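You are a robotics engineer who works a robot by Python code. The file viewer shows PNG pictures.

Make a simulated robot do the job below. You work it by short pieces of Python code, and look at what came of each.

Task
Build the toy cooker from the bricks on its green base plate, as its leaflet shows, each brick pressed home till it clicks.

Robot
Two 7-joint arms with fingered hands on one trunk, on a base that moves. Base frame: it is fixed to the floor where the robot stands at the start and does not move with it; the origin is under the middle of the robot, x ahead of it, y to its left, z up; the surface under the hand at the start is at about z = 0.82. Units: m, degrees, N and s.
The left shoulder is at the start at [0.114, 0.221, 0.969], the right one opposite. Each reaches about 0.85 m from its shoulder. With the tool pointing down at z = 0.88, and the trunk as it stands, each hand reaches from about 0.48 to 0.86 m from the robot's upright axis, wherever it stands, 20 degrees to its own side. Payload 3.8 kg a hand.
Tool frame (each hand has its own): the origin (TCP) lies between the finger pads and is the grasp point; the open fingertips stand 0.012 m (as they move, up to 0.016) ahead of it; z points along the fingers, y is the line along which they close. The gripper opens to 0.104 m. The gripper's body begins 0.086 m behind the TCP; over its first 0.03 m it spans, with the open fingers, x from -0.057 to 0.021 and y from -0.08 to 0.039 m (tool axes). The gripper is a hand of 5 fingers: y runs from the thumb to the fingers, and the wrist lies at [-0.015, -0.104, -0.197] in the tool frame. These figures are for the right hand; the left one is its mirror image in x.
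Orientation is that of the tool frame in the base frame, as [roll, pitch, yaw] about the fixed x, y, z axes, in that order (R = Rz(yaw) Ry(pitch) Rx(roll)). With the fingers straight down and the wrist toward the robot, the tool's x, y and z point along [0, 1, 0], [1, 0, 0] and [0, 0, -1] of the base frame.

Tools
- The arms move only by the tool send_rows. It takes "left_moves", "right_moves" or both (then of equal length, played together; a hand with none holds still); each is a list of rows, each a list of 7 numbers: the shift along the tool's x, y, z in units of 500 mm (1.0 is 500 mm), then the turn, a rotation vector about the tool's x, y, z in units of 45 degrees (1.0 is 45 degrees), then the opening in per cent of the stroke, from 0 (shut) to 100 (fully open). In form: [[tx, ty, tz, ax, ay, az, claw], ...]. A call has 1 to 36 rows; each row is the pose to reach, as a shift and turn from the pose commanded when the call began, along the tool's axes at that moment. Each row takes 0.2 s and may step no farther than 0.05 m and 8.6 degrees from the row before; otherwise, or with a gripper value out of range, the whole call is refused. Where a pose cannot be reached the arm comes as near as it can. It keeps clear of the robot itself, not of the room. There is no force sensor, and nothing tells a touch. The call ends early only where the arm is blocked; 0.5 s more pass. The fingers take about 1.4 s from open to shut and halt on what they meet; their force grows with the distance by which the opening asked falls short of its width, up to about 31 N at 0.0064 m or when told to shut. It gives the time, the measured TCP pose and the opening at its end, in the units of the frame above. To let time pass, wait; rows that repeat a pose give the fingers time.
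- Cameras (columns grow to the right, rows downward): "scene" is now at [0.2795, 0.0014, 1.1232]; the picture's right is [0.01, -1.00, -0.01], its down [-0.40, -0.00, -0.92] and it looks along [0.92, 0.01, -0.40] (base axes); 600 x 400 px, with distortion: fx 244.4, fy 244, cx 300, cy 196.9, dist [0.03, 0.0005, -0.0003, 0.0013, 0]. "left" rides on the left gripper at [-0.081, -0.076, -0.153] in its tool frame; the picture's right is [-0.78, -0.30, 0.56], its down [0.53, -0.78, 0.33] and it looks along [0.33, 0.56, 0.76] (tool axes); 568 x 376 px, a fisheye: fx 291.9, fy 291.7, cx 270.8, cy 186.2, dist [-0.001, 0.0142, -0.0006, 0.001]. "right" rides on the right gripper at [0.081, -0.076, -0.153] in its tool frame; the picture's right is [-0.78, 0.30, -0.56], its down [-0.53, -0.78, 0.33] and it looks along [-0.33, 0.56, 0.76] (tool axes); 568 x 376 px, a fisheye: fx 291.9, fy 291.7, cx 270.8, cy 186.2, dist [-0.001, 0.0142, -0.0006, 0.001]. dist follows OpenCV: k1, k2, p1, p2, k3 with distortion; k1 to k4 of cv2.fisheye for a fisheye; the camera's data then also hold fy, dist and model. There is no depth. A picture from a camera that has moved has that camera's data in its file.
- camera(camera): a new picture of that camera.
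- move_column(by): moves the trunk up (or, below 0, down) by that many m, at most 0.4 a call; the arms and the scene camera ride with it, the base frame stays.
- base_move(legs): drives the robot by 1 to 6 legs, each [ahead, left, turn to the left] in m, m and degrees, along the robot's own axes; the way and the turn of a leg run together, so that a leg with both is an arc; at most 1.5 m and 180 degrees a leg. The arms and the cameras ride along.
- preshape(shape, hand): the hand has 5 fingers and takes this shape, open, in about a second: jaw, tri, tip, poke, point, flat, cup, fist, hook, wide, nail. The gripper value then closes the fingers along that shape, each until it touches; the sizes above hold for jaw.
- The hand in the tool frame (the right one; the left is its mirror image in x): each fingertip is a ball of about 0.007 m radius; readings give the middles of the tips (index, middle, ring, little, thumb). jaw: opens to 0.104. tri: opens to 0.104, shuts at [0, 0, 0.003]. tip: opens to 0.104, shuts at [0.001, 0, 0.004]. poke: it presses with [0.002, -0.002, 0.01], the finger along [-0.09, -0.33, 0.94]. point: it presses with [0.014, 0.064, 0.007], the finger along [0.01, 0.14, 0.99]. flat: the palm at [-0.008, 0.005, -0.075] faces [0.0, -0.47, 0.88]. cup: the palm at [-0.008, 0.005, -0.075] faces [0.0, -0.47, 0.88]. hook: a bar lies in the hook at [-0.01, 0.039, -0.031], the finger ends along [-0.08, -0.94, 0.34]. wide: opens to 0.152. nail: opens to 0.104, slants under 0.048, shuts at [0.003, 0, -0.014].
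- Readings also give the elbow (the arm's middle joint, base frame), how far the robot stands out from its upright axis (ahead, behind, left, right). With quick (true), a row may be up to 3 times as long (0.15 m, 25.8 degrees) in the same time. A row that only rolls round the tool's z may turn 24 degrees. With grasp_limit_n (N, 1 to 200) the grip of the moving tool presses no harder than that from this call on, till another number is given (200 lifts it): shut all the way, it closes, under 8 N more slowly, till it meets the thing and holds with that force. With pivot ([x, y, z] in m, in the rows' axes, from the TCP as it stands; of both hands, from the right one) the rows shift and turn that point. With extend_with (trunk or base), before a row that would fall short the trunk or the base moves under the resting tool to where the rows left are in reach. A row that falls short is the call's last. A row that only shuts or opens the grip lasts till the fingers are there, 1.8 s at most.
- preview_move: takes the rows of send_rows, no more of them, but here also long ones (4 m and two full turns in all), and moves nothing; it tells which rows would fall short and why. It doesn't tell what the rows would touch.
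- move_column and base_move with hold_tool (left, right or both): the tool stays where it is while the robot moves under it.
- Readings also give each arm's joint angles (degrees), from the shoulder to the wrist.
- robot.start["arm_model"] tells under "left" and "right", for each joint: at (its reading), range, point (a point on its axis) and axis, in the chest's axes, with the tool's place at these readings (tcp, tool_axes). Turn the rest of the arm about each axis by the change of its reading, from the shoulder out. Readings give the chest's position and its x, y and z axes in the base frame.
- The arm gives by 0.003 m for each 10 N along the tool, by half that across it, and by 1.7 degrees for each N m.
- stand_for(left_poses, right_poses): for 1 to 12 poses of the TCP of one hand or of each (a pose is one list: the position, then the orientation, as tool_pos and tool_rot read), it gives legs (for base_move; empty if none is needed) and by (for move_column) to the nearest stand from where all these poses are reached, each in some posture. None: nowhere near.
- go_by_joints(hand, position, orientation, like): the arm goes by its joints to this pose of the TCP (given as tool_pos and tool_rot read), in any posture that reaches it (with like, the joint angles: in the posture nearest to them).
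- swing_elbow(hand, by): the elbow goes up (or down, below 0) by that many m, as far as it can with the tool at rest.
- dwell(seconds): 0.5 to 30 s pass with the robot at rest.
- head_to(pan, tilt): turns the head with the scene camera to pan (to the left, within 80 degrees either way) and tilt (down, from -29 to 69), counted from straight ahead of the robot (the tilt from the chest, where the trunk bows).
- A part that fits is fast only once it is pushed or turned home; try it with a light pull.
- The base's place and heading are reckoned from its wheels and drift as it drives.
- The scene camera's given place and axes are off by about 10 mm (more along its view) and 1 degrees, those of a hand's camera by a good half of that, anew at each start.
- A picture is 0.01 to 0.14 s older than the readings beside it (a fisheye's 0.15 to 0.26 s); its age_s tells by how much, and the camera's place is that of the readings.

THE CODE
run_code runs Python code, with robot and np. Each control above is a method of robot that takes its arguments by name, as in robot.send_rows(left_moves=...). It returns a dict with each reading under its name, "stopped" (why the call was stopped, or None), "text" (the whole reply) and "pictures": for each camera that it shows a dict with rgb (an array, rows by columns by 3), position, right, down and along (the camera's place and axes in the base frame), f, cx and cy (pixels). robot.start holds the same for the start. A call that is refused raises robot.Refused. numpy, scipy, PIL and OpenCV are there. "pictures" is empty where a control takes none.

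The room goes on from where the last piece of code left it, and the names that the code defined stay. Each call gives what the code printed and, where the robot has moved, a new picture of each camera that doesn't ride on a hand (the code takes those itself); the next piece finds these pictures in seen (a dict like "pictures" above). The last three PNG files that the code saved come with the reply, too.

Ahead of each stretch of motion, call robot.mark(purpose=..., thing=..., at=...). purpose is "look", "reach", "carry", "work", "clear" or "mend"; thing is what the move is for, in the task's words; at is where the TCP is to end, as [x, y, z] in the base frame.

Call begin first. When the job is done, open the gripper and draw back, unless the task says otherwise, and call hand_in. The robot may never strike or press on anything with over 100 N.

Request:
begin()

```text
The code runs in /workdir/runs/start0.
time: 0.0
left_tool_pos: [0.5057, 0.1345, 1.0841]
left_tool_rot: [-180.0, -0.1, 90.0]
left_width: 0.1038
left_shape: jaw
left_fingertips: [[-0.006, 0.0576, 0.0034], [0.0107, 0.0589, 0.0038], [0.0286, 0.0601, -0.0005], [0.0435, 0.0571, -0.0185], [-0.0003, -0.0592, 0.0024]]
left_joint angles: [130.7, 39.5, -55.4, 103.9, 81.1, -115.2, 58.3]
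left_elbow: [0.3369, 0.3897, 1.06]
right_tool_pos: [0.5162, -0.2722, 1.1187]
right_tool_rot: [180.0, -0.1, 89.9]
right_width: 0.1036
right_shape: jaw
right_fingertips: [[0.006, 0.0578, 0.0027], [-0.011, 0.0592, 0.0044], [-0.028, 0.0591, -0.0004], [-0.0433, 0.0576, -0.0184], [0.0009, -0.0589, 0.0017]]
right_joint angles: [14.4, 128.5, 45.7, 95.8, 116.1, -82.5, 31.8]
right_elbow: [0.1598, -0.4354, 1.164]
trunk travel left (down, up): [-0.075, 0.381]
robot x, y, heading: [-0.0018, 0.0028, 0.3]
stands out: [0.591, 0.333, 0.466, 0.515]
chest position: [0.0776, -0.0006, 0.9846]
chest axes: [[0.9295, 0.0, -0.3689], [0.0, 1.0, 0.0], [0.3689, 0.0, 0.9295]]
head pan, tilt: [0.8, 2.0]
at 0 s; pictures: scene
```

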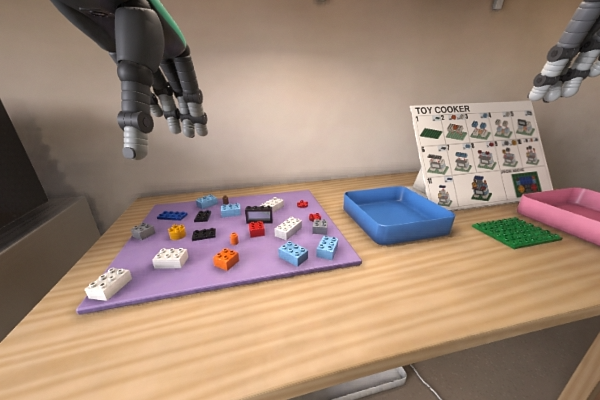

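```python
import numpy as np, cv2, json
from PIL import Image
print(robot.start.keys())
print(robot.start['arm_model'])
def save(p,name,scale=2,crop=None):
    im=p['rgb'] if isinstance(p,dict) else p
    if crop: im=im[crop[1]:crop[3],crop[0]:crop[2]]
    im=cv2.resize(im,None,fx=scale,fy=scale,interpolation=cv2.INTER_CUBIC)
    Image.fromarray(im).save(name)
P={}
for c in ['scene','left','right']:
    r=robot.camera(camera=c)
    P[c]=r['pictures'][c]
    print({k:v for k,v in P[c].items() if k!='rgb'})
    save(P[c],c+'.png',2)
print(r['text'])
```

```text
dict_keys(['stopped', 'text', 'time', 'left_tool_pos', 'left_tool_rot', 'left_width', 'left_shape', 'left_fingertips', 'left_joint angles', 'left_elbow', 'right_tool_pos', 'right_tool_rot', 'right_width', 'right_shape', 'right_fingertips', 'right_joint angles', 'right_elbow', 'trunk travel left (down, up)', 'robot x, y, heading', 'stands out', 'chest position', 'chest axes', 'head pan, tilt', 'pictures', 'arm_model'])
{'left': {'at': [130.69, 39.49, -55.4, 103.94, 81.14, -115.17, 58.27], 'range': [[-66.0, 170.0], [-23.0, 147.0], [-147.0, 147.0], [2.0, 144.0], [-164.0, 164.0], [-115.0, 115.0], [-172.0, 172.0]], 'point': [[0.0396, 0.1521, 0.0001], [0.0396, 0.2211, 0.0001], [0.0908, 0.2768, 0.0442], [0.2112, 0.388, 0.17], [0.2161, 0.321, 0.2558], [0.1904, 0.1493, 0.3959], [0.2373, 0.1493, 0.3672]], 'axis': [[0.0, -1.0, 0.0], [-0.6522, 0.0, 0.758], [-0.585, -0.6359, -0.5034], [0.8106, -0.4382, -0.3884], [0.1153, 0.7697, -0.6279], [-0.4425, -0.5261, -0.7262], [-0.8539, -0.0001, 0.5204]], 'slides': [False, False, False, False, False, False, False], 'tcp': [0.3602, 0.1343, 0.251], 'tool_axes': [[-0.0002, 1.0, -0.0001], [0.9295, 0.0002, 0.3688], [0.3688, 0.0, -0.9295]]}, 'right': {'at': [14.44, 128.54, 45.74, 95.81, 116.09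, -82.55, 31.83], 'range': [[-66.0, 170.0], [-23.0, 147.0], [-147.0, 147.0], [2.0, 144.0], [-164.0, 164.0], [-115.0, 115.0], [-172.0, 172.0]], 'point': [[0.0396, -0.1521, 0.0002], [0.0396, -0.2211, 0.0002], [0.026, -0.2896, 0.053], [0.01, -0.4363, 0.1976], [0.0647, -0.403, 0.2859], [0.1871, -0.2864, 0.4313], [0.2341, -0.2864, 0.4027]], 'axis': [[0.0, -1.0, 0.0], [-0.9683, 0.0, -0.2496], [-0.1556, -0.7821, 0.6034], [-0.8298, 0.4349, 0.3498], [0.549, 0.5231, 0.6519], [0.2746, -0.8495, 0.4504], [0.8539, 0.0001, -0.5204]], 'slides': [False, False, False, False, False, False, False], 'tcp': [0.3569, -0.2714, 0.2865], 'tool_axes': [[-0.0002, 1.0, 0.0], [0.9295, 0.0002, 0.3688], [0.3688, 0.0, -0.9295]]}}
{'position': array([0.2795, 0.0014, 1.1232]), 'right': array([ 0.0124, -0.9999, -0.005 ]), 'down': array([-4.010e-01, -4.000e-04, -9.161e-01]), 'along': array([ 0.916 ,  0.0134, -0.4009]), 'f': 244.4, 'cx': 300.0, 'cy': 196.9, 'fy': 244.0, 'dist': array([ 0.03  ,  0.0005, -0.0003,  0.0013,  0.    ]), 'model': 'radial', 'age_s': 0.047}
{'position': array([0.428 , 0.0539, 1.2364]), 'right': array([-0.2948, -0.7761, -0.5575]), 'down': array([-0.7764,  0.5347, -0.3337]), 'along': array([ 0.557 ,  0.3344, -0.7602]), 'f': 291.9, 'cx': 270.8, 'cy': 186.2, 'fy': 291.7, 'dist': array([-0.001 ,  0.0142, -0.0006,  0.001 ]), 'model': 'fisheye', 'age_s': 0.245}
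{'position': array([ 0.437 , -0.1894,  1.2713]), 'right': array([ 0.2976, -0.7758,  0.5564]), 'down': array([-0.7768, -0.5355, -0.3314]), 'along': array([ 0.5551, -0.3335, -0.762 ]), 'f': 291.9, 'cx': 270.8, 'cy': 186.2, 'fy': 291.7, 'dist': array([-0.001 ,  0.0142, -0.0006,  0.001 ]), 'model': 'fisheye', 'age_s': 0.257}
taken
at 0 s; pictures: scene.png, left.png, right.png
```

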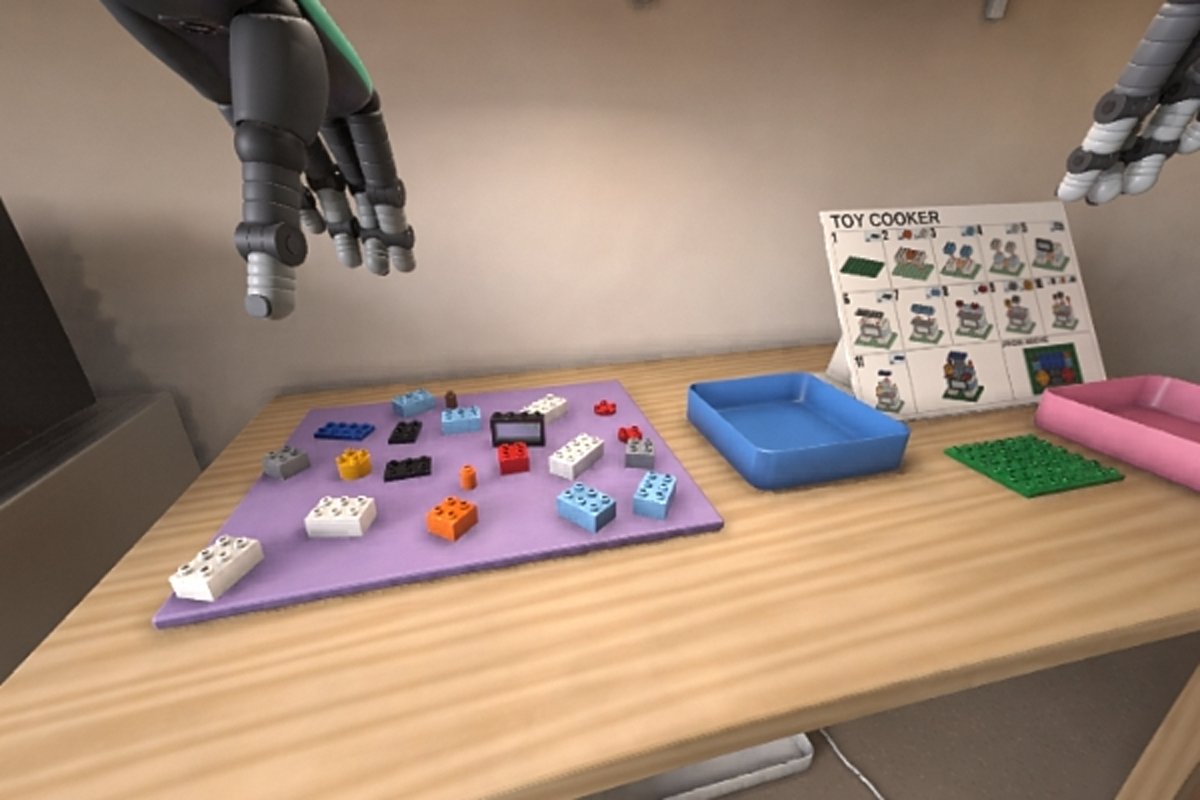

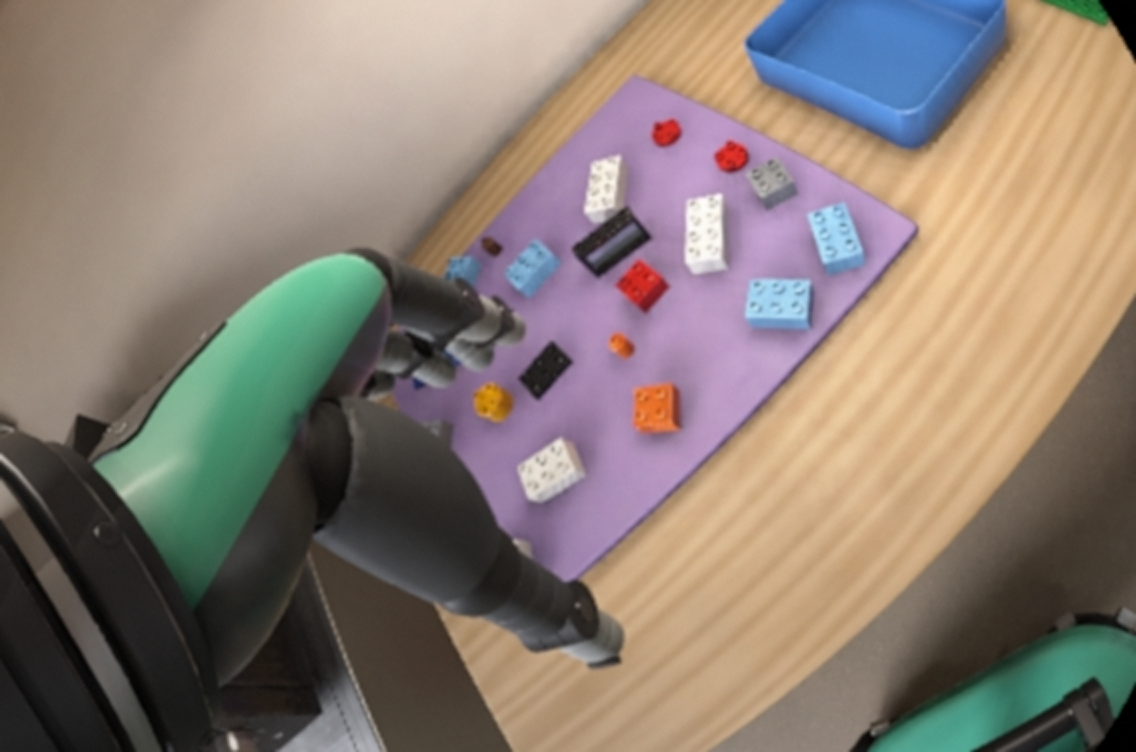

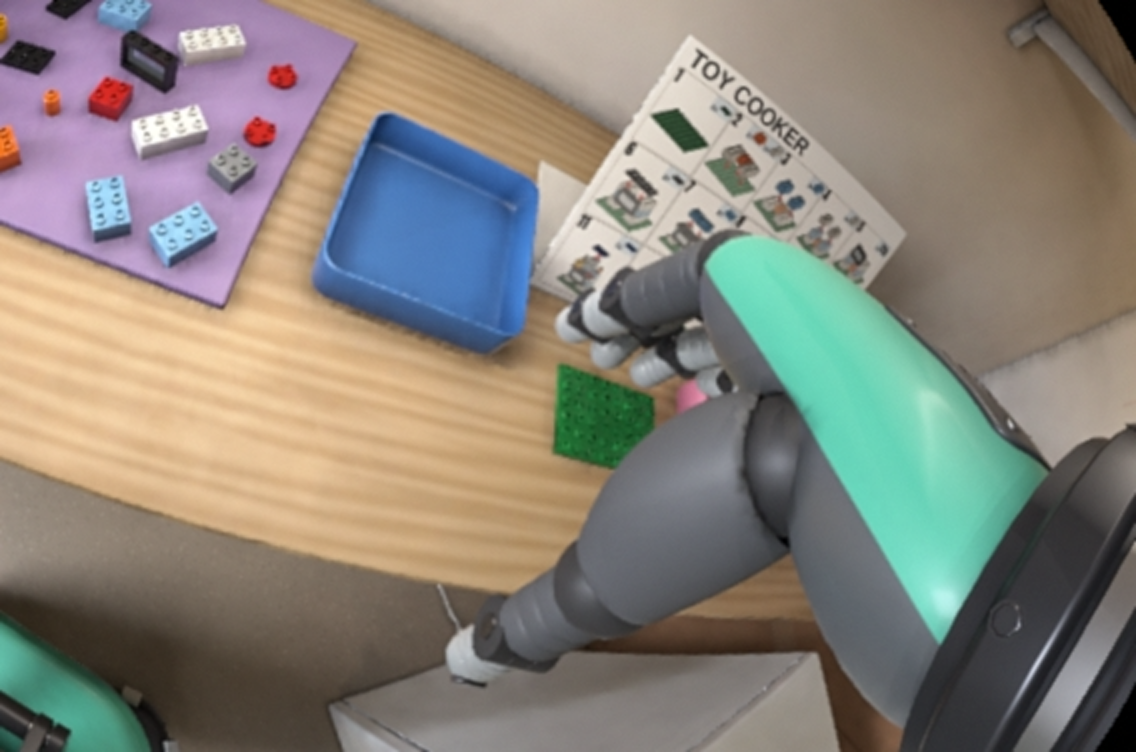

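```python
from scipy.spatial.transform import Rotation as Rot
def ray(p,uv):
    uv=np.array(uv,float).reshape(-1,1,2)
    K=np.array([[p['f'],0,p['cx']],[0,p['fy'],p['cy']],[0,0,1]])
    if p['model']=='fisheye':
        xy=cv2.fisheye.undistortPoints(uv,K,np.array(p['dist'])).reshape(-1,2)
    else:
        xy=cv2.undistortPoints(uv,K,np.array(p['dist'])).reshape(-1,2)
    d=xy[:,:1]*p['right']+xy[:,1:]*p['down']+p['along']
    return d/np.linalg.norm(d,axis=1,keepdims=True)
def hit(p,uv,z):
    d=ray(p,uv); t=(z-p['position'][2])/d[:,2]
    return p['position']+d*t[:,None]
def proj(p,X):
    X=np.array(X,float).reshape(-1,3)-p['position']
    c=np.stack([X@p['right'],X@p['down'],X@p['along']],1)
    if p['model']=='fisheye':
        r=np.hypot(c[:,0],c[:,1]); th=np.arctan2(r,c[:,2]); k=p['dist']
        td=th*(1+k[0]*th**2+k[1]*th**4+k[2]*th**6+k[3]*th**8)
        s=td/np.maximum(r,1e-9)
        return np.stack([p['f']*c[:,0]*s+p['cx'],p['fy']*c[:,1]*s+p['cy']],1)
    x=c[:,0]/c[:,2];y=c[:,1]/c[:,2];k1,k2,p1,p2,k3=p['dist'];r2=x*x+y*y
    g=1+k1*r2+k2*r2**2+k3*r2**3
    return np.stack([p['f']*(x*g+2*p1*x*y+p2*(r2+2*x*x))+p['cx'],p['fy']*(y*g+p1*(r2+2*y*y)+2*p2*x*y)+p['cy']],1)
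def tri(obs):
    A=np.zeros((3,3));b=np.zeros(3);L=[]
    for p,uv in obs:
        d=ray(p,uv)[0];M=np.eye(3)-np.outer(d,d);A+=M;b+=M@p['position'];L.append((M,p['position']))
    X=np.linalg.solve(A,b)
    return X,[np.linalg.norm(M@(X-o)) for M,o in L]
np.set_printoptions(precision=4,suppress=True,linewidth=160)
S,L,Rr=P['scene'],P['left'],P['right']
h=lambda *a:np.array(a)/2-0.25
print('mat near right',tri([(S,h(722,524)),(L,h(917,228)),(Rr,h(224,304))]))
print('mat far right',tri([(S,h(618,381)),(L,h(635,76)),(Rr,h(356,43))]))
print('leaflet TL',tri([(S,h(820,211)),(Rr,h(691,36))]))
print('leaflet TR',tri([(S,h(1062,201)),(Rr,h(906,235))]))
print('plate a',tri([(S,h(945,450)),(Rr,h(560,365))]))
print('plate b',tri([(S,h(1027,494)),(Rr,h(555,452))]))
print(hit(S,[h(945,450),h(1027,494),h(1124,475),h(1033,434)],0.826))
print('leaf bottom',hit(S,[h(880,425),h(1112,395)],0.82))
print('mat',hit(S,[h(155,622),h(722,524),h(618,381),h(312,409)],0.825))
print('table edge',hit(S,[h(530,800),h(1200,590),h(0,688),h(278,395)],0.82))
save(S,'a.png',6,(400,90,570,220))
save(Rr,'b.png',6,(260,10,460,160))
```

```text
mat near right (array([ 0.6339, -0.1012,  0.8387]), [np.float64(0.002695684837291816), np.float64(0.0024544094629461925), np.float64(0.002950498438470994)])
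mat far right (array([ 0.9939, -0.0113,  0.8338]), [np.float64(0.0045035067041676105), np.float64(0.003325845464998591), np.float64(0.0013229780943511558)])
leaflet TL (array([ 1.0184, -0.2936,  1.081 ]), [np.float64(0.0021013992412480965), np.float64(0.0021013992412480726)])
leaflet TR (array([ 1.1746, -0.7474,  1.0774]), [np.float64(0.003126025182889983), np.float64(0.0031260251828901715)])
plate a (array([ 0.7844, -0.3951,  0.829 ]), [np.float64(0.005243952499532526), np.float64(0.005243952499532535)])
plate b (array([ 0.6949, -0.4194,  0.8308]), [np.float64(0.007256338410672604), np.float64(0.007256338410672413)])
[[ 0.7947 -0.3965  0.826 ]
 [ 0.7074 -0.4216  0.826 ]
 [ 0.7445 -0.5467  0.826 ]
 [ 0.8357 -0.5262  0.826 ]]
leaf bottom [[ 0.8704 -0.3616  0.82  ]
 [ 0.9699 -0.7407  0.82  ]]
mat [[ 0.5447  0.3321  0.825 ]
 [ 0.6556 -0.1068  0.825 ]
 [ 1.0148 -0.0163  0.825 ]
 [ 0.9081  0.4212  0.825 ]]
table edge [[ 0.4347  0.0425  0.82  ]
 [ 0.5906 -0.4605  0.82  ]
 [ 0.5005  0.3919  0.82  ]
 [ 0.9689  0.5077  0.82  ]]
at 0 s; pictures: a.png, b.png
```

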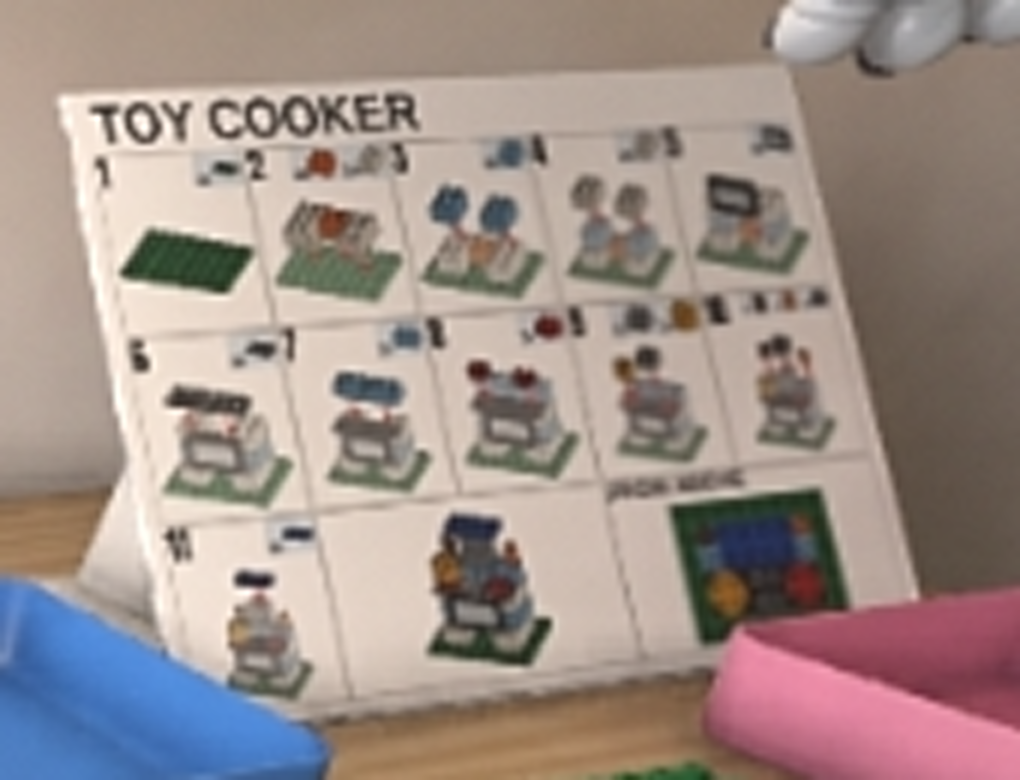

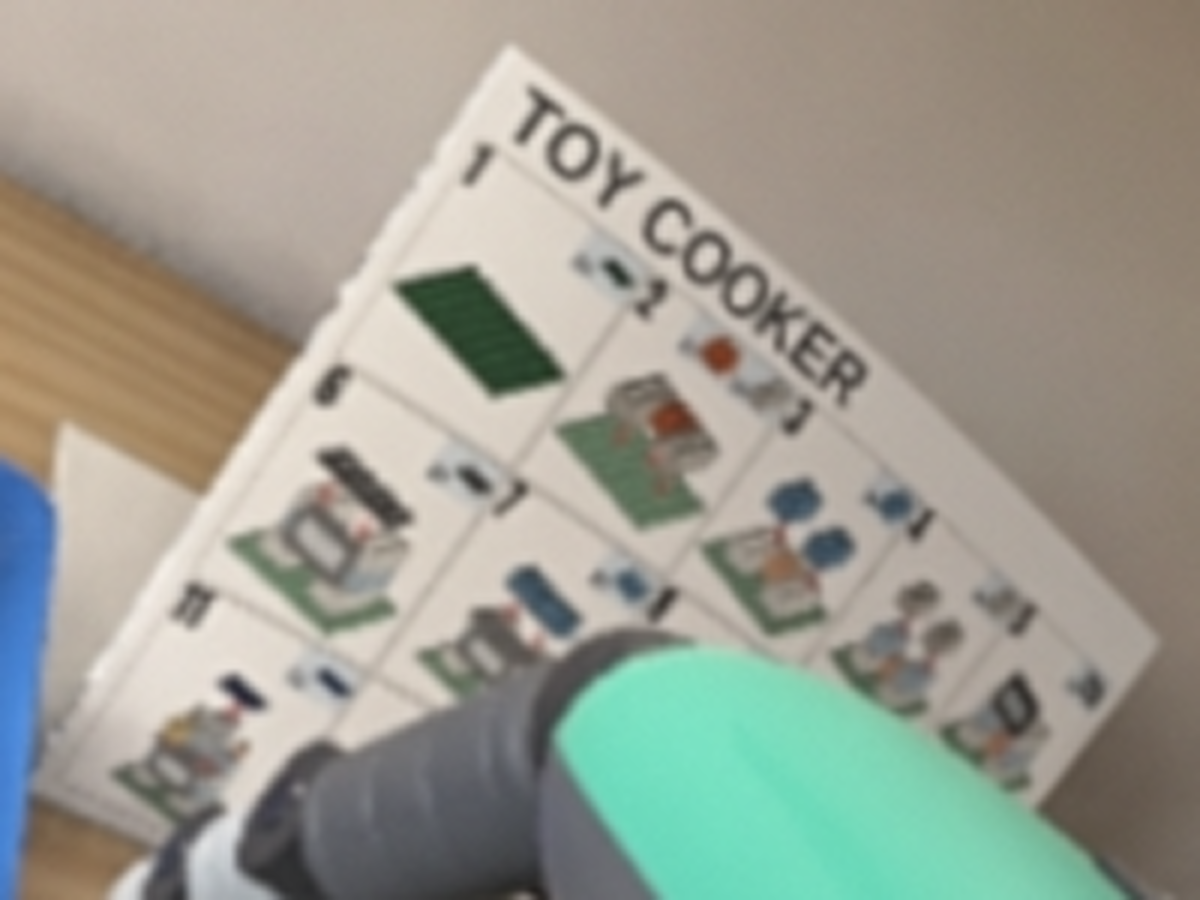

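```python
robot.mark(purpose='look',thing='the room under the table, for the base',at=[0.516,-0.272,1.119])
r=robot.head_to(pan=-10,tilt=35)
print(r['text'])
S2=r['pictures']['scene'] if r['pictures'] else robot.camera(camera='scene')['pictures']['scene']
save(S2,'a.png',2)
print({k:v for k,v in S2.items() if k!='rgb'})
```

```text
time: 1.4
left_tool_pos: [0.5057, 0.1345, 1.0841]
left_tool_rot: [-180.0, -0.1, 90.0]
left_width: 0.1038
left_shape: jaw
left_fingertips: [[-0.006, 0.0576, 0.0034], [0.0107, 0.0589, 0.0038], [0.0286, 0.0601, -0.0005], [0.0435, 0.0571, -0.0185], [-0.0003, -0.0592, 0.0024]]
left_joint angles: [130.7, 39.5, -55.4, 103.9, 81.1, -115.2, 58.3]
left_elbow: [0.3369, 0.3897, 1.06]
right_tool_pos: [0.5162, -0.2722, 1.1187]
right_tool_rot: [180.0, -0.1, 89.9]
right_width: 0.1036
right_shape: jaw
right_fingertips: [[0.006, 0.0578, 0.0027], [-0.011, 0.0592, 0.0044], [-0.028, 0.0591, -0.0004], [-0.0433, 0.0576, -0.0184], [0.0009, -0.0589, 0.0017]]
right_joint angles: [14.4, 128.5, 45.7, 95.8, 116.1, -82.5, 31.8]
right_elbow: [0.1598, -0.4354, 1.164]
trunk travel left (down, up): [-0.075, 0.381]
robot x, y, heading: [-0.0018, 0.0028, 0.3]
stands out: [0.591, 0.333, 0.466, 0.515]
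chest position: [0.0776, -0.0006, 0.9846]
chest axes: [[0.9295, 0.0, -0.3689], [0.0, 1.0, 0.0], [0.3689, 0.0, 0.9295]]
head pan, tilt: [-10.0, 35.1]
{'position': array([ 0.2502, -0.0175,  1.0686]), 'right': array([-0.1613, -0.9848,  0.064 ]), 'down': array([-0.8279,  0.0997, -0.552 ]), 'along': array([ 0.5372, -0.142 , -0.8314]), 'f': 244.4, 'cx': 300.0, 'cy': 196.9, 'fy': 244.0, 'dist': array([ 0.03  ,  0.0005, -0.0003,  0.0013,  0.    ]), 'model': 'radial', 'age_s': 0.024}
at 1 s; pictures: scene, a.png
```

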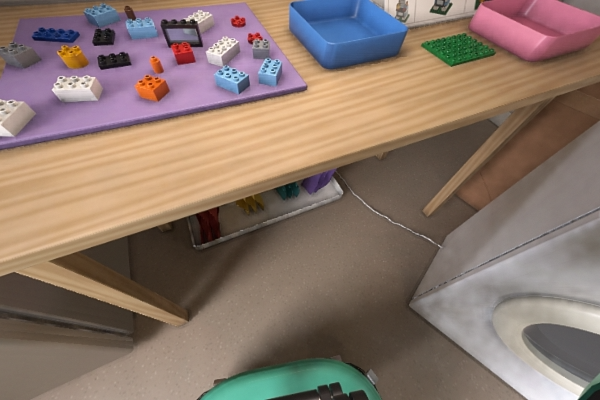

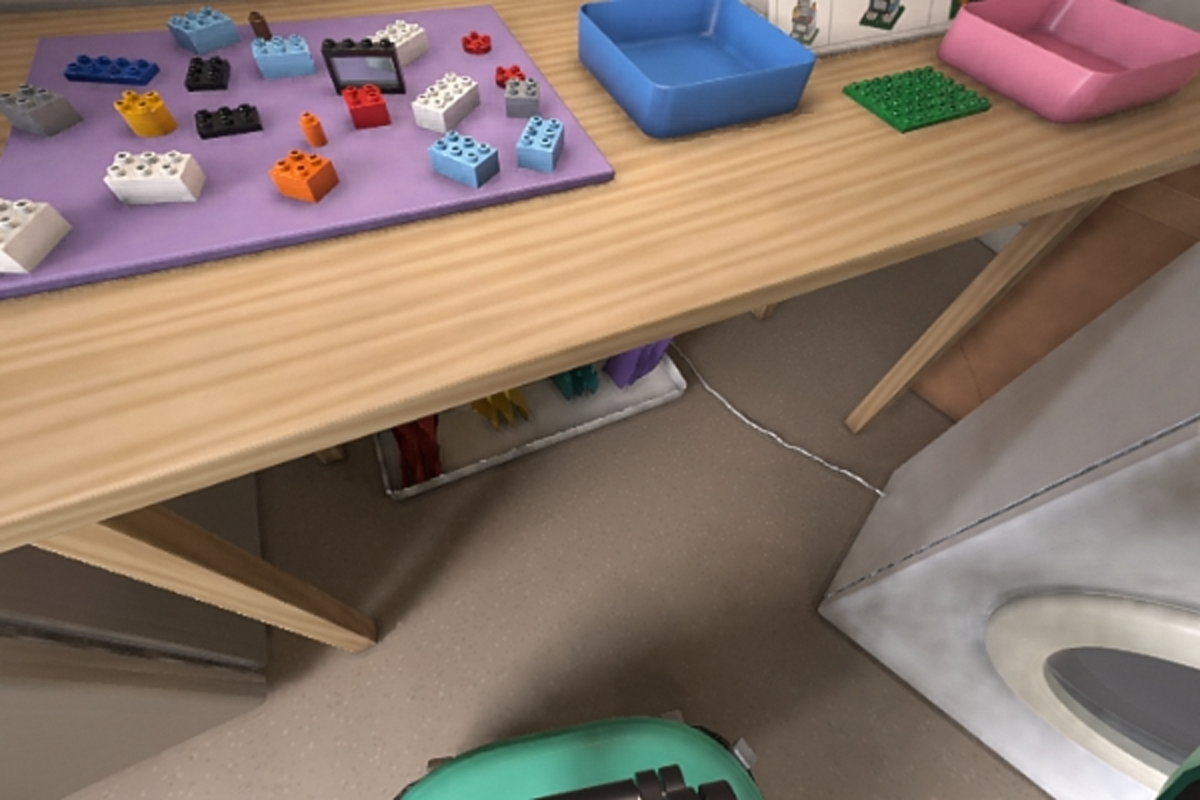

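```python
for n,uv in dict(wm_corner=(819,609),wm_back=(893,470),wm_front=(1045,798),legL=(365,645),legR=(852,432),trayL=(392,498),trayR=(686,390),backlegL=(330,462),backlegR=(762,318),cabL=(266,697),cable=(884,494)).items():
    print(n,hit(S2,h(*uv),0.0))
for z in (0.2,0.3,0.4): print('base front',z,hit(S2,[h(400,798),h(440,760),h(650,715),h(745,745)],z))
print('wm top edge?',hit(S2,[h(1200,243),h(1200,420)],0.85))
print('table edge',hit(S2,[h(0,535),h(600,345),h(1200,148)],0.825))
print('plate',hit(S2,[h(843,89),h(902,127),h(991,103),h(929,68)],0.83))
print('mat near right',tri([(S,h(722,524)),(L,h(917,228)),(Rr,h(224,304)),(S2,h(613,174))]))
AM=robot.start['arm_model']
def fk(side,q,chest_p,chest_R):
    m=AM[side]; p=np.array(m['tcp']);R=np.array(m['tool_axes']).T.copy()
    pts=[np.array(x) for x in m['point']]
    for i in range(6,-1,-1):
        Q=Rot.from_rotvec(np.array(m['axis'][i])/np.linalg.norm(m['axis'][i])*np.radians(q[i]-m['at'][i])).as_matrix()
        o=np.array(m['point'][i]); p=o+Q@(p-o);R=Q@R
        for j in range(i+1,7): pts[j]=o+Q@(pts[j]-o)
    return chest_p+chest_R@p,chest_R@R,[chest_p+chest_R@x for x in pts]
cp=np.array(r['chest position']);cR=np.array(r['chest axes']).T
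for s in ('left','right'):
    a=fk(s,r[s+'_joint angles'],cp,cR);print(a)
```

```text
wm_corner [[ 0.359  -0.5635  0.    ]]
wm_back [[ 0.6335 -0.8792  0.    ]]
wm_front [[ 0.0219 -0.8268  0.    ]]
legL [[0.4318 0.3358 0.    ]]
legR [[ 0.7477 -0.8256  0.    ]]
trayL [[0.7221 0.3081 0.    ]]
trayR [[ 0.9269 -0.4301  0.    ]]
backlegL [[0.8304 0.4504 0.    ]]
backlegR [[ 1.1543 -0.7271  0.    ]]
cabL [[0.3766 0.4937 0.    ]]
cable [[ 0.5777 -0.8259  0.    ]]
base front 0.2 [[ 0.2052  0.2053  0.2   ]
 [ 0.2363  0.1549  0.2   ]
 [ 0.2384 -0.1461  0.2   ]
 [ 0.1822 -0.2752  0.2   ]]
base front 0.3 [[ 0.2104  0.1797  0.3   ]
 [ 0.2379  0.135   0.3   ]
 [ 0.2397 -0.1313  0.3   ]
 [ 0.19   -0.2456  0.3   ]]
base front 0.4 [[ 0.2156  0.154   0.4   ]
 [ 0.2395  0.1152  0.4   ]
 [ 0.2411 -0.1165  0.4   ]
 [ 0.1979 -0.2159  0.4   ]]
wm top edge? [[ 0.4687 -0.5045  0.85  ]
 [ 0.3355 -0.3772  0.85  ]]
table edge [[ 0.3647  0.2235  0.825 ]
 [ 0.4452 -0.0649  0.825 ]
 [ 0.6194 -0.6784  0.825 ]]
plate [[ 0.7494 -0.3694  0.83  ]
 [ 0.6745 -0.3964  0.83  ]
 [ 0.7103 -0.5138  0.83  ]
 [ 0.7877 -0.4882  0.83  ]]
mat near right (array([ 0.6378, -0.1036,  0.8285]), [np.float64(0.008326936105347254), np.float64(0.0012911609429268121), np.float64(0.0021999216420551773), np.float64(0.00862454021965878)])
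(array([0.5052, 0.134 , 1.0852]), array([[-0.002 ,  1.    ,  0.    ],
       [ 1.    ,  0.0019, -0.0004],
       [-0.0004,  0.    , -1.    ]]), [array([0.1144, 0.1515, 0.9701]), array([0.1144, 0.2205, 0.9701]), array([0.1783, 0.2762, 0.9922]), array([0.3366, 0.3874, 1.0647]), array([0.3728, 0.3205, 1.1427]), array([0.4008, 0.1489, 1.2825]), array([0.4338, 0.1489, 1.2385])])
(array([ 0.5153, -0.2722,  1.1188]), array([[-0.0003,  1.    , -0.0006],
       [ 1.    ,  0.0003,  0.0009],
       [ 0.001 , -0.0006, -1.    ]]), [array([ 0.1145, -0.1527,  0.9702]), array([ 0.1145, -0.2217,  0.9702]), array([ 0.1214, -0.2902,  1.0242]), array([ 0.1599, -0.437 ,  1.1644]), array([ 0.2434, -0.4038,  1.2262]), array([ 0.411 , -0.2874,  1.3161]), array([ 0.4441, -0.2874,  1.2722])])
at 1 s; pictures: none, as the robot has not moved
```

```python
from scipy.optimize import least_squares
BR={'w4a':(218,567),'w3a':(340,513),'or':(452,515),'lb1':(585,503),'lb2':(655,493),'slope':(286,461),'yel':(353,462),'bk1':(408,467),'o11':(468,476),'red':(513,456),'w4b':(577,455),'grey':(640,452),'rp1':(630,433),'rp2':(604,407),'blue':(344,430),'bk2':(405,432),'lb3':(461,419),'win':(518,427),'w?':(543,407),'lb4':(413,402),'cone':(451,399)}
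B0={}
for k,v in BR.items():
    B0[k]=hit(S,h(*v),0.842)[0]; print(k,B0[k], proj(L,B0[k])[0]*2)
print('washer top',hit(Rr,[h(330,705),h(815,653)],0.85))
def Rdown(yaw):  # yaw: heading of tool y axis in the base frame (deg)
    return Rot.from_euler('xyz',[180,0,90+yaw],degrees=True).as_matrix()
def axrot(a,t):
    c,s=np.cos(t),np.sin(t);x,y,z=a;C=1-c
    return np.array([[c+x*x*C,x*y*C-z*s,x*z*C+y*s],[y*x*C+z*s,c+y*y*C,y*z*C-x*s],[z*x*C-y*s,z*y*C+x*s,c+z*z*C]])
MM={s:dict(ax=np.array(AM[s]['axis'])/np.linalg.norm(AM[s]['axis'],axis=1,keepdims=True),pt=np.array(AM[s]['point']),at=np.radians(AM[s]['at']),rg=np.radians(AM[s]['range']),tcp=np.array(AM[s]['tcp']),R=Rot.from_matrix(np.array(AM[s]['tool_axes']).T).as_matrix()) for s in AM}
def fkj(s,q):
    m=MM[s];R=np.eye(3);t=np.zeros(3);A=[];O=[]
    for i in range(7):
        a=R@m['ax'][i];o=R@m['pt'][i]+t;A.append(a);O.append(o)
        Q=axrot(a,q[i]-m['at'][i]);R=Q@R;t=o+Q@(t-o)
    p=R@m['tcp']+t;A=np.array(A);O=np.array(O)
    return p,R@m['R'],np.vstack([np.cross(A,p-O).T,A.T]),O
def ik(s,p,R,q0,it=60,mg=3):
    m=MM[s];q=q0.copy();lo=m['rg'][:,0]+np.radians(mg);hi=m['rg'][:,1]-np.radians(mg)
    for k in range(it):
        pp,RR,J,O=fkj(s,q)
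        e=np.r_[p-pp,0.2*Rot.from_matrix(R@RR.T).as_rotvec()];J=J.copy();J[3:]*=0.2
        if np.linalg.norm(e)<3e-4: return q,True,O
        w=np.ones(7)
        for _ in range(2):
            Jw=J*w;dq=Jw.T@np.linalg.solve(Jw@Jw.T+1e-4*np.eye(6),e)
            w[((q<=lo+1e-6)&(dq<0))|((q>=hi-1e-6)&(dq>0))]=0
        n=np.abs(dq).max()
        if n>0.3:dq*=0.3/n
        q=np.clip(q+dq,lo,hi)
    return q,False,O
def tochest(stand,p,R):
    Q=axrot([0,0,1],np.radians(stand[2]));o=np.array([stand[0],stand[1],0])
    cP=o+Q@cp;cQ=Q@cR
    return cQ.T@(p-cP),cQ.T@R
def yawrange(s,stand,p):
    out=''
    for yaw in range(-135,136,15):
        a,b=tochest(stand,np.array(p),Rdown(yaw))
        q,ok,O=ik(s,a,b,MM[s]['at'] if s=='right' else np.radians([14,128,-45,95,-116,-82,-31]),40)
        out+='#' if ok else '.'
        if yaw==-15 or yaw==0: out+='|'
    return out
import time
t=time.time()
for stand in [(0.18,0.0,15),(0.18,0.03,30),(0.2,-0.05,30)]:
    print(stand)
    for k,p in [('plate',(0.76,-0.46,0.84)),('plate',(0.76,-0.46,1.0))]+[(k,B0[k]) for k in ['w4a','slope','blue','lb4','cone','w?','rp2','lb1','or']]:
        print('  %6s'%k,yawrange('right',stand,p))
print(time.time()-t)
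```

```text
w4a [0.5811 0.3087 0.842 ] [513.9409 551.2662]
w3a [0.6485 0.2475 0.842 ] [547.0578 448.4718]
or [0.6454 0.1436 0.842 ] [651.8299 386.2326]
lb1 [0.6639 0.0224 0.842 ] [769.8608 283.1491]
lb2 [ 0.6806 -0.0455  0.842 ] [827.692  221.2873]
slope [0.7398 0.3519 0.842 ] [437.7507 421.5283]
yel [0.7374 0.2782 0.842 ] [493.2181 384.4349]
bk1 [0.7272 0.2147 0.842 ] [549.3238 355.8965]
o11 [0.7098 0.1459 0.842 ] [619.3148 327.2695]
red [0.7501 0.1062 0.842 ] [638.7221 268.2337]
w4b [0.7525 0.035  0.842 ] [704.2256 219.7883]
grey [ 0.7594 -0.0358  0.842 ] [765.7351 169.59  ]
rp1 [ 0.8047 -0.0265  0.842 ] [730.9188 147.1524]
rp2 [0.879  0.0055 0.842 ] [667.1784 125.9237]
blue [0.812  0.3249 0.842 ] [442.508  351.7383]
bk2 [0.8067 0.2482 0.842 ] [498.6934 313.372 ]
lb3 [0.8423 0.1896 0.842 ] [534.0275 255.0155]
win [0.8201 0.1124 0.842 ] [603.901 222.817]
w? [0.8789 0.0883 0.842 ] [601.5193 173.6718]
lb4 [0.895  0.2706 0.842 ] [463.5387 268.0129]
cone [0.9052 0.221  0.842 ] [495.1773 234.895 ]
washer top [[ 0.4042 -0.3135  0.85  ]
 [ 0.6201 -0.8866  0.85  ]]
(0.18, 0.0, 15)
   plate #########|#|########.
   plate #########|#|#####....
     w4a .........|.|.........
   slope .........|.|.........
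    blue .........|.|.........
     lb4 .........|.|.........
    cone .........|.|.........
      w? .........|.|..#......
     rp2 ........#|#|######...
     lb1 ........#|#|#########
      or .........|.|..#####..
(0.18, 0.03, 30)
   plate #########|#|#####....
   plate #####.###|#|##.......
     w4a .........|.|.....##..
   slope .........|.|.........
    blue .........|.|.........
     lb4 .........|.|.........
    cone .........|.|######...
      w? .....####|#|#########
     rp2 ...######|#|#########
     lb1 ....###..|.|....#####
      or .......##|#|#..######
(0.2, -0.05, 30)
   plate #########|#|######...
   plate #########|#|###......
     w4a .........|.|.........
   slope .........|.|.........
    blue .........|.|.........
     lb4 .........|.|.........
    cone .........|.|.........
      w? .......##|#|########.
     rp2 .....####|#|#########
     lb1 .....####|.|....#####
      or .........|.|#########
12.390812635421753
at 1 s; pictures: none, as the robot has not moved
```

```python
seeds={'left':[MM['left']['at'],np.radians([60,40,-20,60,80,-80,30]),np.radians([90,60,-60,50,100,-60,0]),np.radians([14,128,-45,95,-116,-82,-31]),np.radians([100,10,-10,40,-100,70,-100]),np.radians([110,10,-80,40,90,-70,60])],
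       'right':[MM['right']['at']]}
seeds['right']+= [s*np.array([1,1,-1,1,-1,1,-1]) for s in seeds['left']]+seeds['left']
def yawrange(s,stand,p,ns=3):
    out='';last=None
    for yaw in range(-135,136,15):
        a,b=tochest(stand,np.array(p),Rdown(yaw))
        ok=False
        sh=MM[s]['pt'][1];wr=a+b@np.array([0.015 if s=='left' else -0.015,-0.104,-0.197])
        if np.linalg.norm(wr-sh)<0.68:
          for q0 in ([last] if last is not None else [])+seeds[s][:ns]:
            q,ok,O=ik(s,a,b,q0,25)
            if ok: last=q;break
        out+='#' if ok else '.'
        if yaw==-15 or yaw==0: out+='|'
    return out
t=time.time()
for stand in [(0.2,-0.12,-15),(0.2,-0.15,-25),(0.22,-0.1,-35)]:
    print(stand)
    for k,p in [('plate',(0.76,-0.46,0.84)),('plate',(0.76,-0.46,1.0))]+[(k,B0[k]) for k in ['w4a','slope','blue','lb4','cone','rp2','lb2','or']]:
        print('  %6s'%k,yawrange('left',stand,p))
print(time.time()-t)
```

```text
(0.2, -0.12, -15)
   plate ..#######|#|.........
   plate ....####.|.|.........
     w4a #########|#|#.....###
   slope #########|#|#########
    blue ..#######|#|#######..
     lb4 ....#####|#|#########
    cone ...######|#|########.
     rp2 #########|#|########.
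     lb2 ######...|.|.#####...
      or #######..|.|.....###.
(0.2, -0.15, -25)
   plate #########|#|###......
   plate .########|#|##.......
     w4a #########|#|###..#.##
   slope ..#######|#|#########
    blue ...######|#|#########
     lb4 ....#####|#|########.
    cone ...######|#|########.
     rp2 #########|#|########.
     lb2 #####....|.|....##...
      or ########.|.|......###
(0.22, -0.1, -35)
   plate #########|#|####.....
   plate #########|#|##.......
     w4a ....#####|#|##.......
   slope #########|#|#########
    blue .########|#|#########
     lb4 ..#######|#|#########
    cone .########|#|#########
     rp2 #########|#|###......
     lb2 ####.....|.|.....#...
      or #######..|.|.........
11.650614738464355
at 1 s; pictures: none, as the robot has not moved
```

```python
def pose(p,yaw): return [float(x) for x in p]+[180.0,0.0,90.0+yaw]
for name,kw in dict(
  L=dict(left_poses=[pose((0.76,-0.46,0.84),-73),pose((0.76,-0.46,0.98),-73),pose(B0['lb4'],15),pose(B0['w4a'],60),pose(B0['slope'],30)]),
  L2=dict(left_poses=[pose((0.76,-0.46,0.84),17),pose((0.76,-0.46,0.84),-73),pose(B0['lb4'],15)]),
  R=dict(right_poses=[pose((0.76,-0.46,0.84),17),pose((0.76,-0.46,0.98),-73),pose(B0['lb4'],15),pose(B0['w4a'],60),pose(B0['slope'],30)]),
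  R2=dict(right_poses=[pose((0.76,-0.46,0.84),17),pose((0.76,-0.46,0.98),-73)]),
  ).items():
    try:
        o=robot.stand_for(**kw);print(name,o['text'] if isinstance(o,dict) else o)
    except Exception as e: print(name,e)
```

```text
L legs: [[0.225, -0.15, 0.0], [0.0, 0.0, -30.0]]
by: 0.0
L2 legs: [[0.225, -0.225, 0.0], [0.0, 0.0, -15.0]]
by: 0.0
R legs: [[0.225, 0.075, 0.0], [0.0, 0.0, 15.0]]
by: 0.0
R2 legs: [[0.15, -0.075, 0.0]]
by: 0.0
at 1 s; pictures: scene
```

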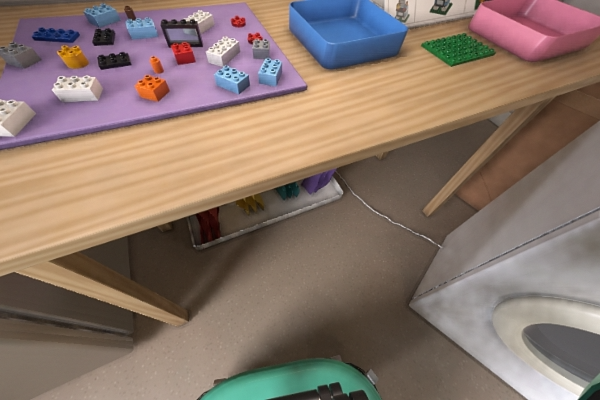

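```python
seeds['right']=[np.radians([130,40,55,104,-81,-110,-58]),np.radians([60,40,20,60,-80,-80,-30]),MM['right']['at'],np.radians([90,10,60,50,100,-60,0]),np.radians([90,40,40,60,100,-70,60])]
# find mirror mapping
q=MM['left']['at'];pl,Rl,_,_=fkj('left',q)
import itertools
for sg in itertools.product([1,-1],repeat=7):
    pr,Rr_,_,_=fkj('right',q*np.array(sg))
    if np.linalg.norm(pr-pl*[1,-1,1])<0.02: print('mirror',sg)
t=time.time()
for stand in [(0.22,-0.03,15),(0.22,-0.02,28),(0.26,-0.05,25)]:
    print(stand)
    for k,p in [('plate',(0.76,-0.46,0.84)),('plate',(0.76,-0.46,1.0))]+[(k,B0[k]) for k in ['w4a','w3a','slope','blue','lb4','cone','rp2','lb2','lb1','or']]:
        print('  %6s'%k,yawrange('right',stand,p,4))
print(time.time()-t)
```

```text
mirror (1, 1, 1, 1, 1, 1, 1)
mirror (1, 1, 1, 1, -1, -1, 1)
(0.22, -0.03, 15)
   plate #########|#|#########
   plate #########|#|######...
     w4a .........|.|#########
     w3a .........|.|..#######
   slope .........|.|.#####...
    blue .........|.|#####....
     lb4 .........|.|####.....
    cone ........#|#|#####....
     rp2 ........#|#|#########
     lb2 .....####|.|...######
     lb1 ......###|#|#########
      or ........#|#|#########
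(0.22, -0.02, 28)
   plate #########|#|#########
   plate #########|#|#####....
     w4a .........|.|..#######
     w3a .........|.|#########
   slope .......##|#|#########
    blue .......##|#|########.
     lb4 .......##|#|#######..
    cone .......##|#|#######..
     rp2 #...#####|#|#########
     lb2 ....##...|.|.....####
     lb1 .....###.|.|.....####
      or .......##|#|#########
(0.26, -0.05, 25)
   plate #########|#|#########
   plate #########|#|######...
     w4a .........|.|...######
     w3a .........|.|.########
   slope .........|#|#########
    blue ........#|#|########.
     lb4 .......##|#|#######..
    cone ........#|#|########.
     rp2 ......###|#|#########
     lb2 .....##..|.|......###
     lb1 ......###|.|......###
      or .......##|#|#########
20.847495317459106
at 1 s; pictures: none, as the robot has not moved
```

```python
def topview(p,z,xr,yr,res=0.0006):
    xs=np.arange(xr[1],xr[0],-res);ys=np.arange(yr[1],yr[0],-res)
    X,Y=np.meshgrid(xs,ys,indexing='ij')
    uv=proj(p,np.stack([X.ravel(),Y.ravel(),np.full(X.size,z)],1)).reshape(X.shape+(2,)).astype(np.float32)
    im=cv2.remap(p['rgb'],uv[...,0],uv[...,1],cv2.INTER_CUBIC)
    for x in np.arange(np.ceil(xr[0]*20)/20,xr[1],0.05):
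        i=int((xr[1]-x)/res);cv2.line(im,(0,i),(12,i),(0,0,0),1);cv2.putText(im,'%.2f'%x,(14,i+4),0,0.4,(0,0,0),1)
    for y in np.arange(np.ceil(yr[0]*20)/20,yr[1],0.05):
        j=int((yr[1]-y)/res);cv2.line(im,(j,0),(j,12),(0,0,0),1);cv2.putText(im,'%.2f'%y,(j-15,24),0,0.4,(0,0,0),1)
    return im
Image.fromarray(topview(L,0.845,(0.5,1.0),(-0.13,0.43))).save('a.png')
Image.fromarray(topview(S,0.845,(0.5,1.0),(-0.13,0.43))).save('b.png')
Image.fromarray(topview(Rr,0.845,(0.5,1.0),(-0.13,0.43))).save('c.png')
for z in (0.6,0.7,0.8):print('sideboard',z,hit(S,[h(170,393),h(95,402),h(205,480)],z),hit(S2,h(0,625),z))
```

```text
sideboard 0.6 [[1.4817 1.1653 0.6   ]
 [1.4239 1.3027 0.6   ]
 [1.0682 0.7638 0.6   ]] [[0.393  0.4128 0.6   ]]
sideboard 0.7 [[1.2519 0.9429 0.7   ]
 [1.2052 1.054  0.7   ]
 [0.9175 0.6181 0.7   ]] [[0.3625 0.321  0.7   ]]
sideboard 0.8 [[1.0222 0.7204 0.8   ]
 [0.9865 0.8053 0.8   ]
 [0.7667 0.4724 0.8   ]] [[0.332  0.2292 0.8   ]]
at 1 s; pictures: a.png, b.png, c.png
```

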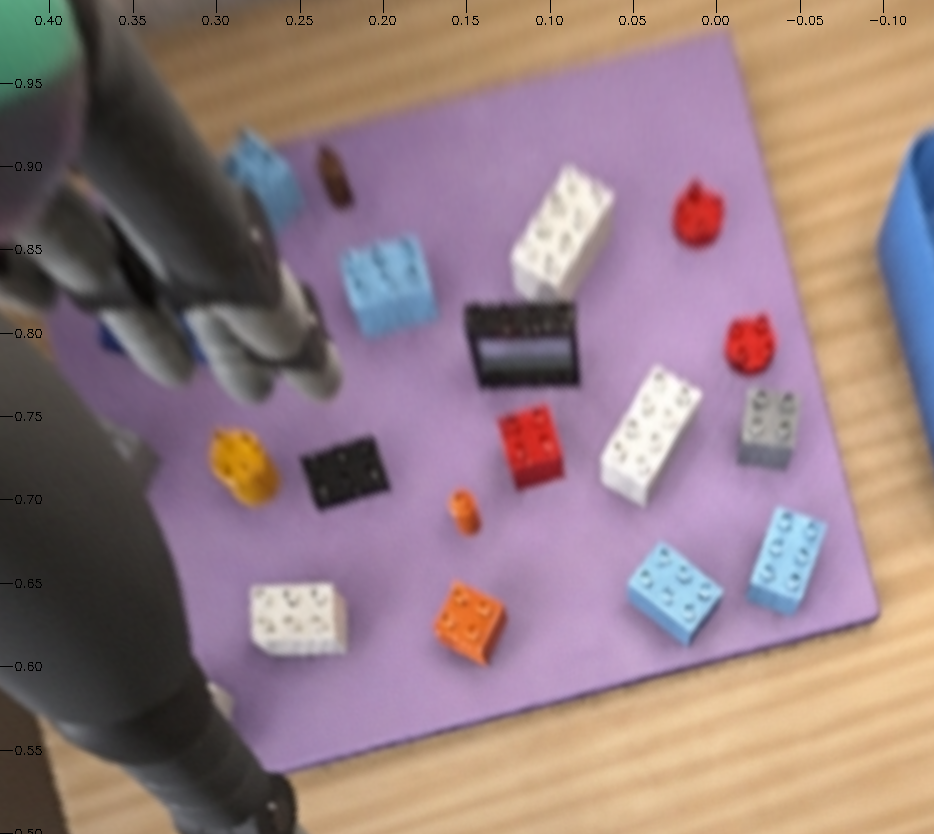

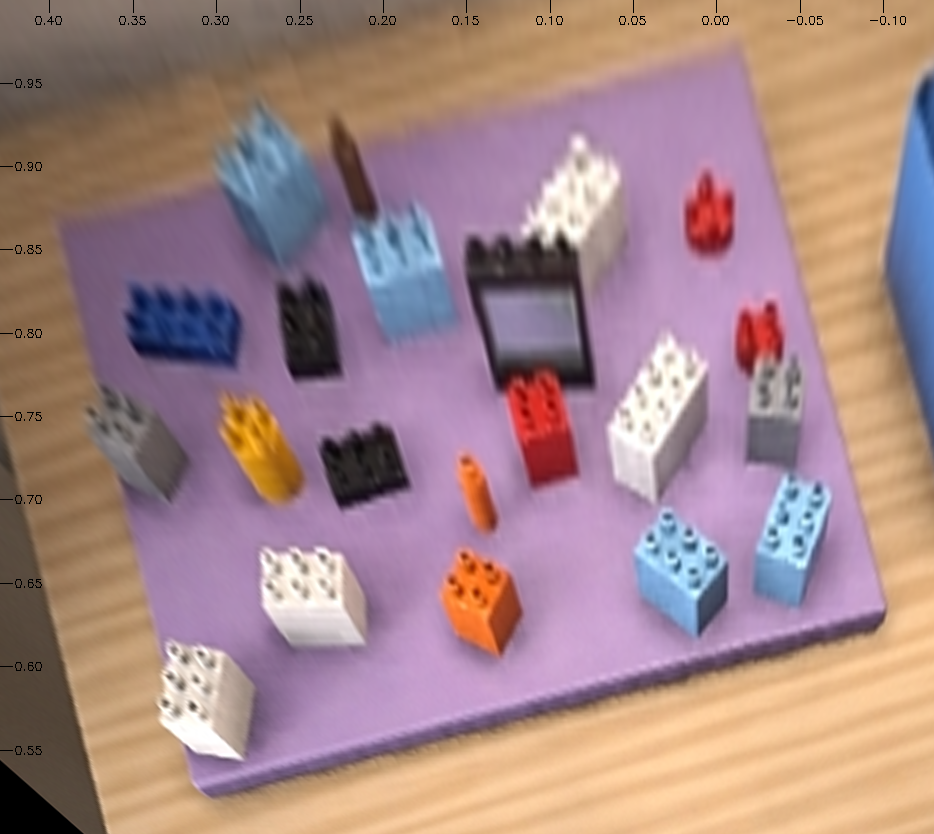

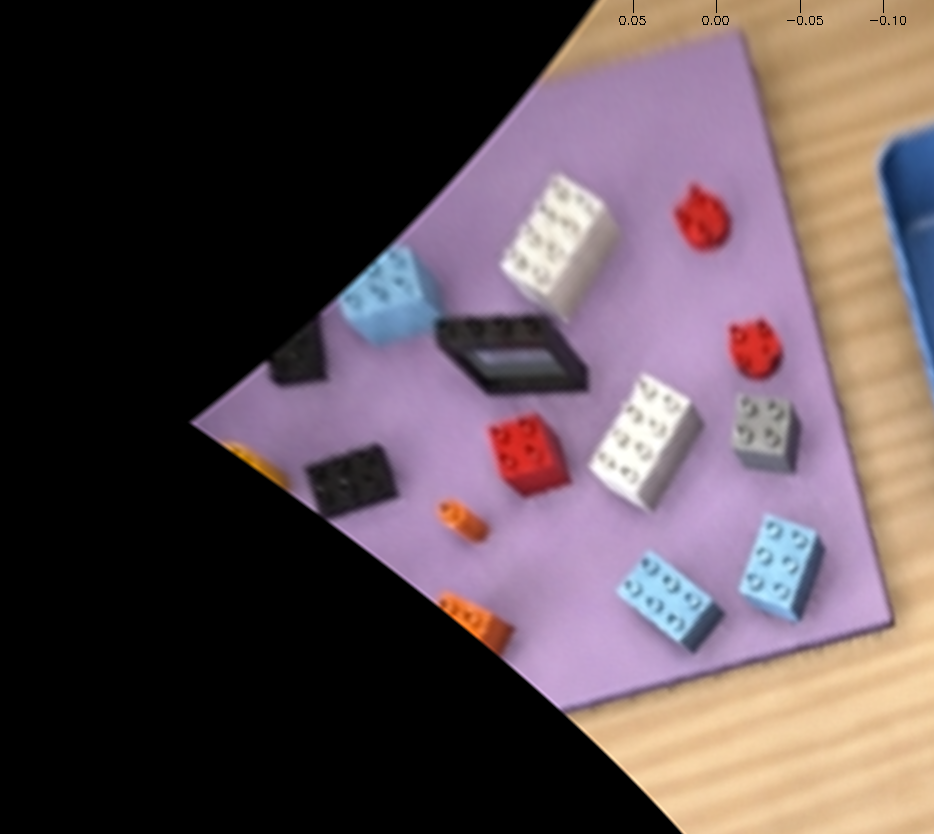

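```python
robot.mark(purpose='look',thing='the gap between the trunk and the table',at=[0.516,-0.272,1.119])
r=robot.head_to(pan=-10,tilt=60)
S3=robot.camera(camera='scene')['pictures']['scene']
print({k:v for k,v in S3.items() if k!='rgb'})
im=cv2.resize(S3['rgb'],None,fx=2,fy=2,interpolation=cv2.INTER_CUBIC)
for x in (0.05,0.1,0.15,0.2,0.25):
    uv=proj(S3,[[x,y,0.82] for y in np.linspace(-0.25,0.25,20)])*2
    cv2.polylines(im,[uv.astype(np.int32)],False,(255,0,0),1);cv2.putText(im,'%.2f'%x,tuple(uv[10].astype(int)),0,0.5,(255,255,0),1)
Image.fromarray(im).save('a.png')
```

```text
{'position': array([ 0.2118, -0.013 ,  1.0421]), 'right': array([-0.1613, -0.9848,  0.064 ]), 'down': array([-0.9771,  0.1503, -0.1507]), 'along': array([ 0.1388, -0.0868, -0.9865]), 'f': 244.4, 'cx': 300.0, 'cy': 196.9, 'fy': 244.0, 'dist': array([ 0.03  ,  0.0005, -0.0003,  0.0013,  0.    ]), 'model': 'radial', 'age_s': 0.045}
at 3 s; pictures: scene, a.png
```

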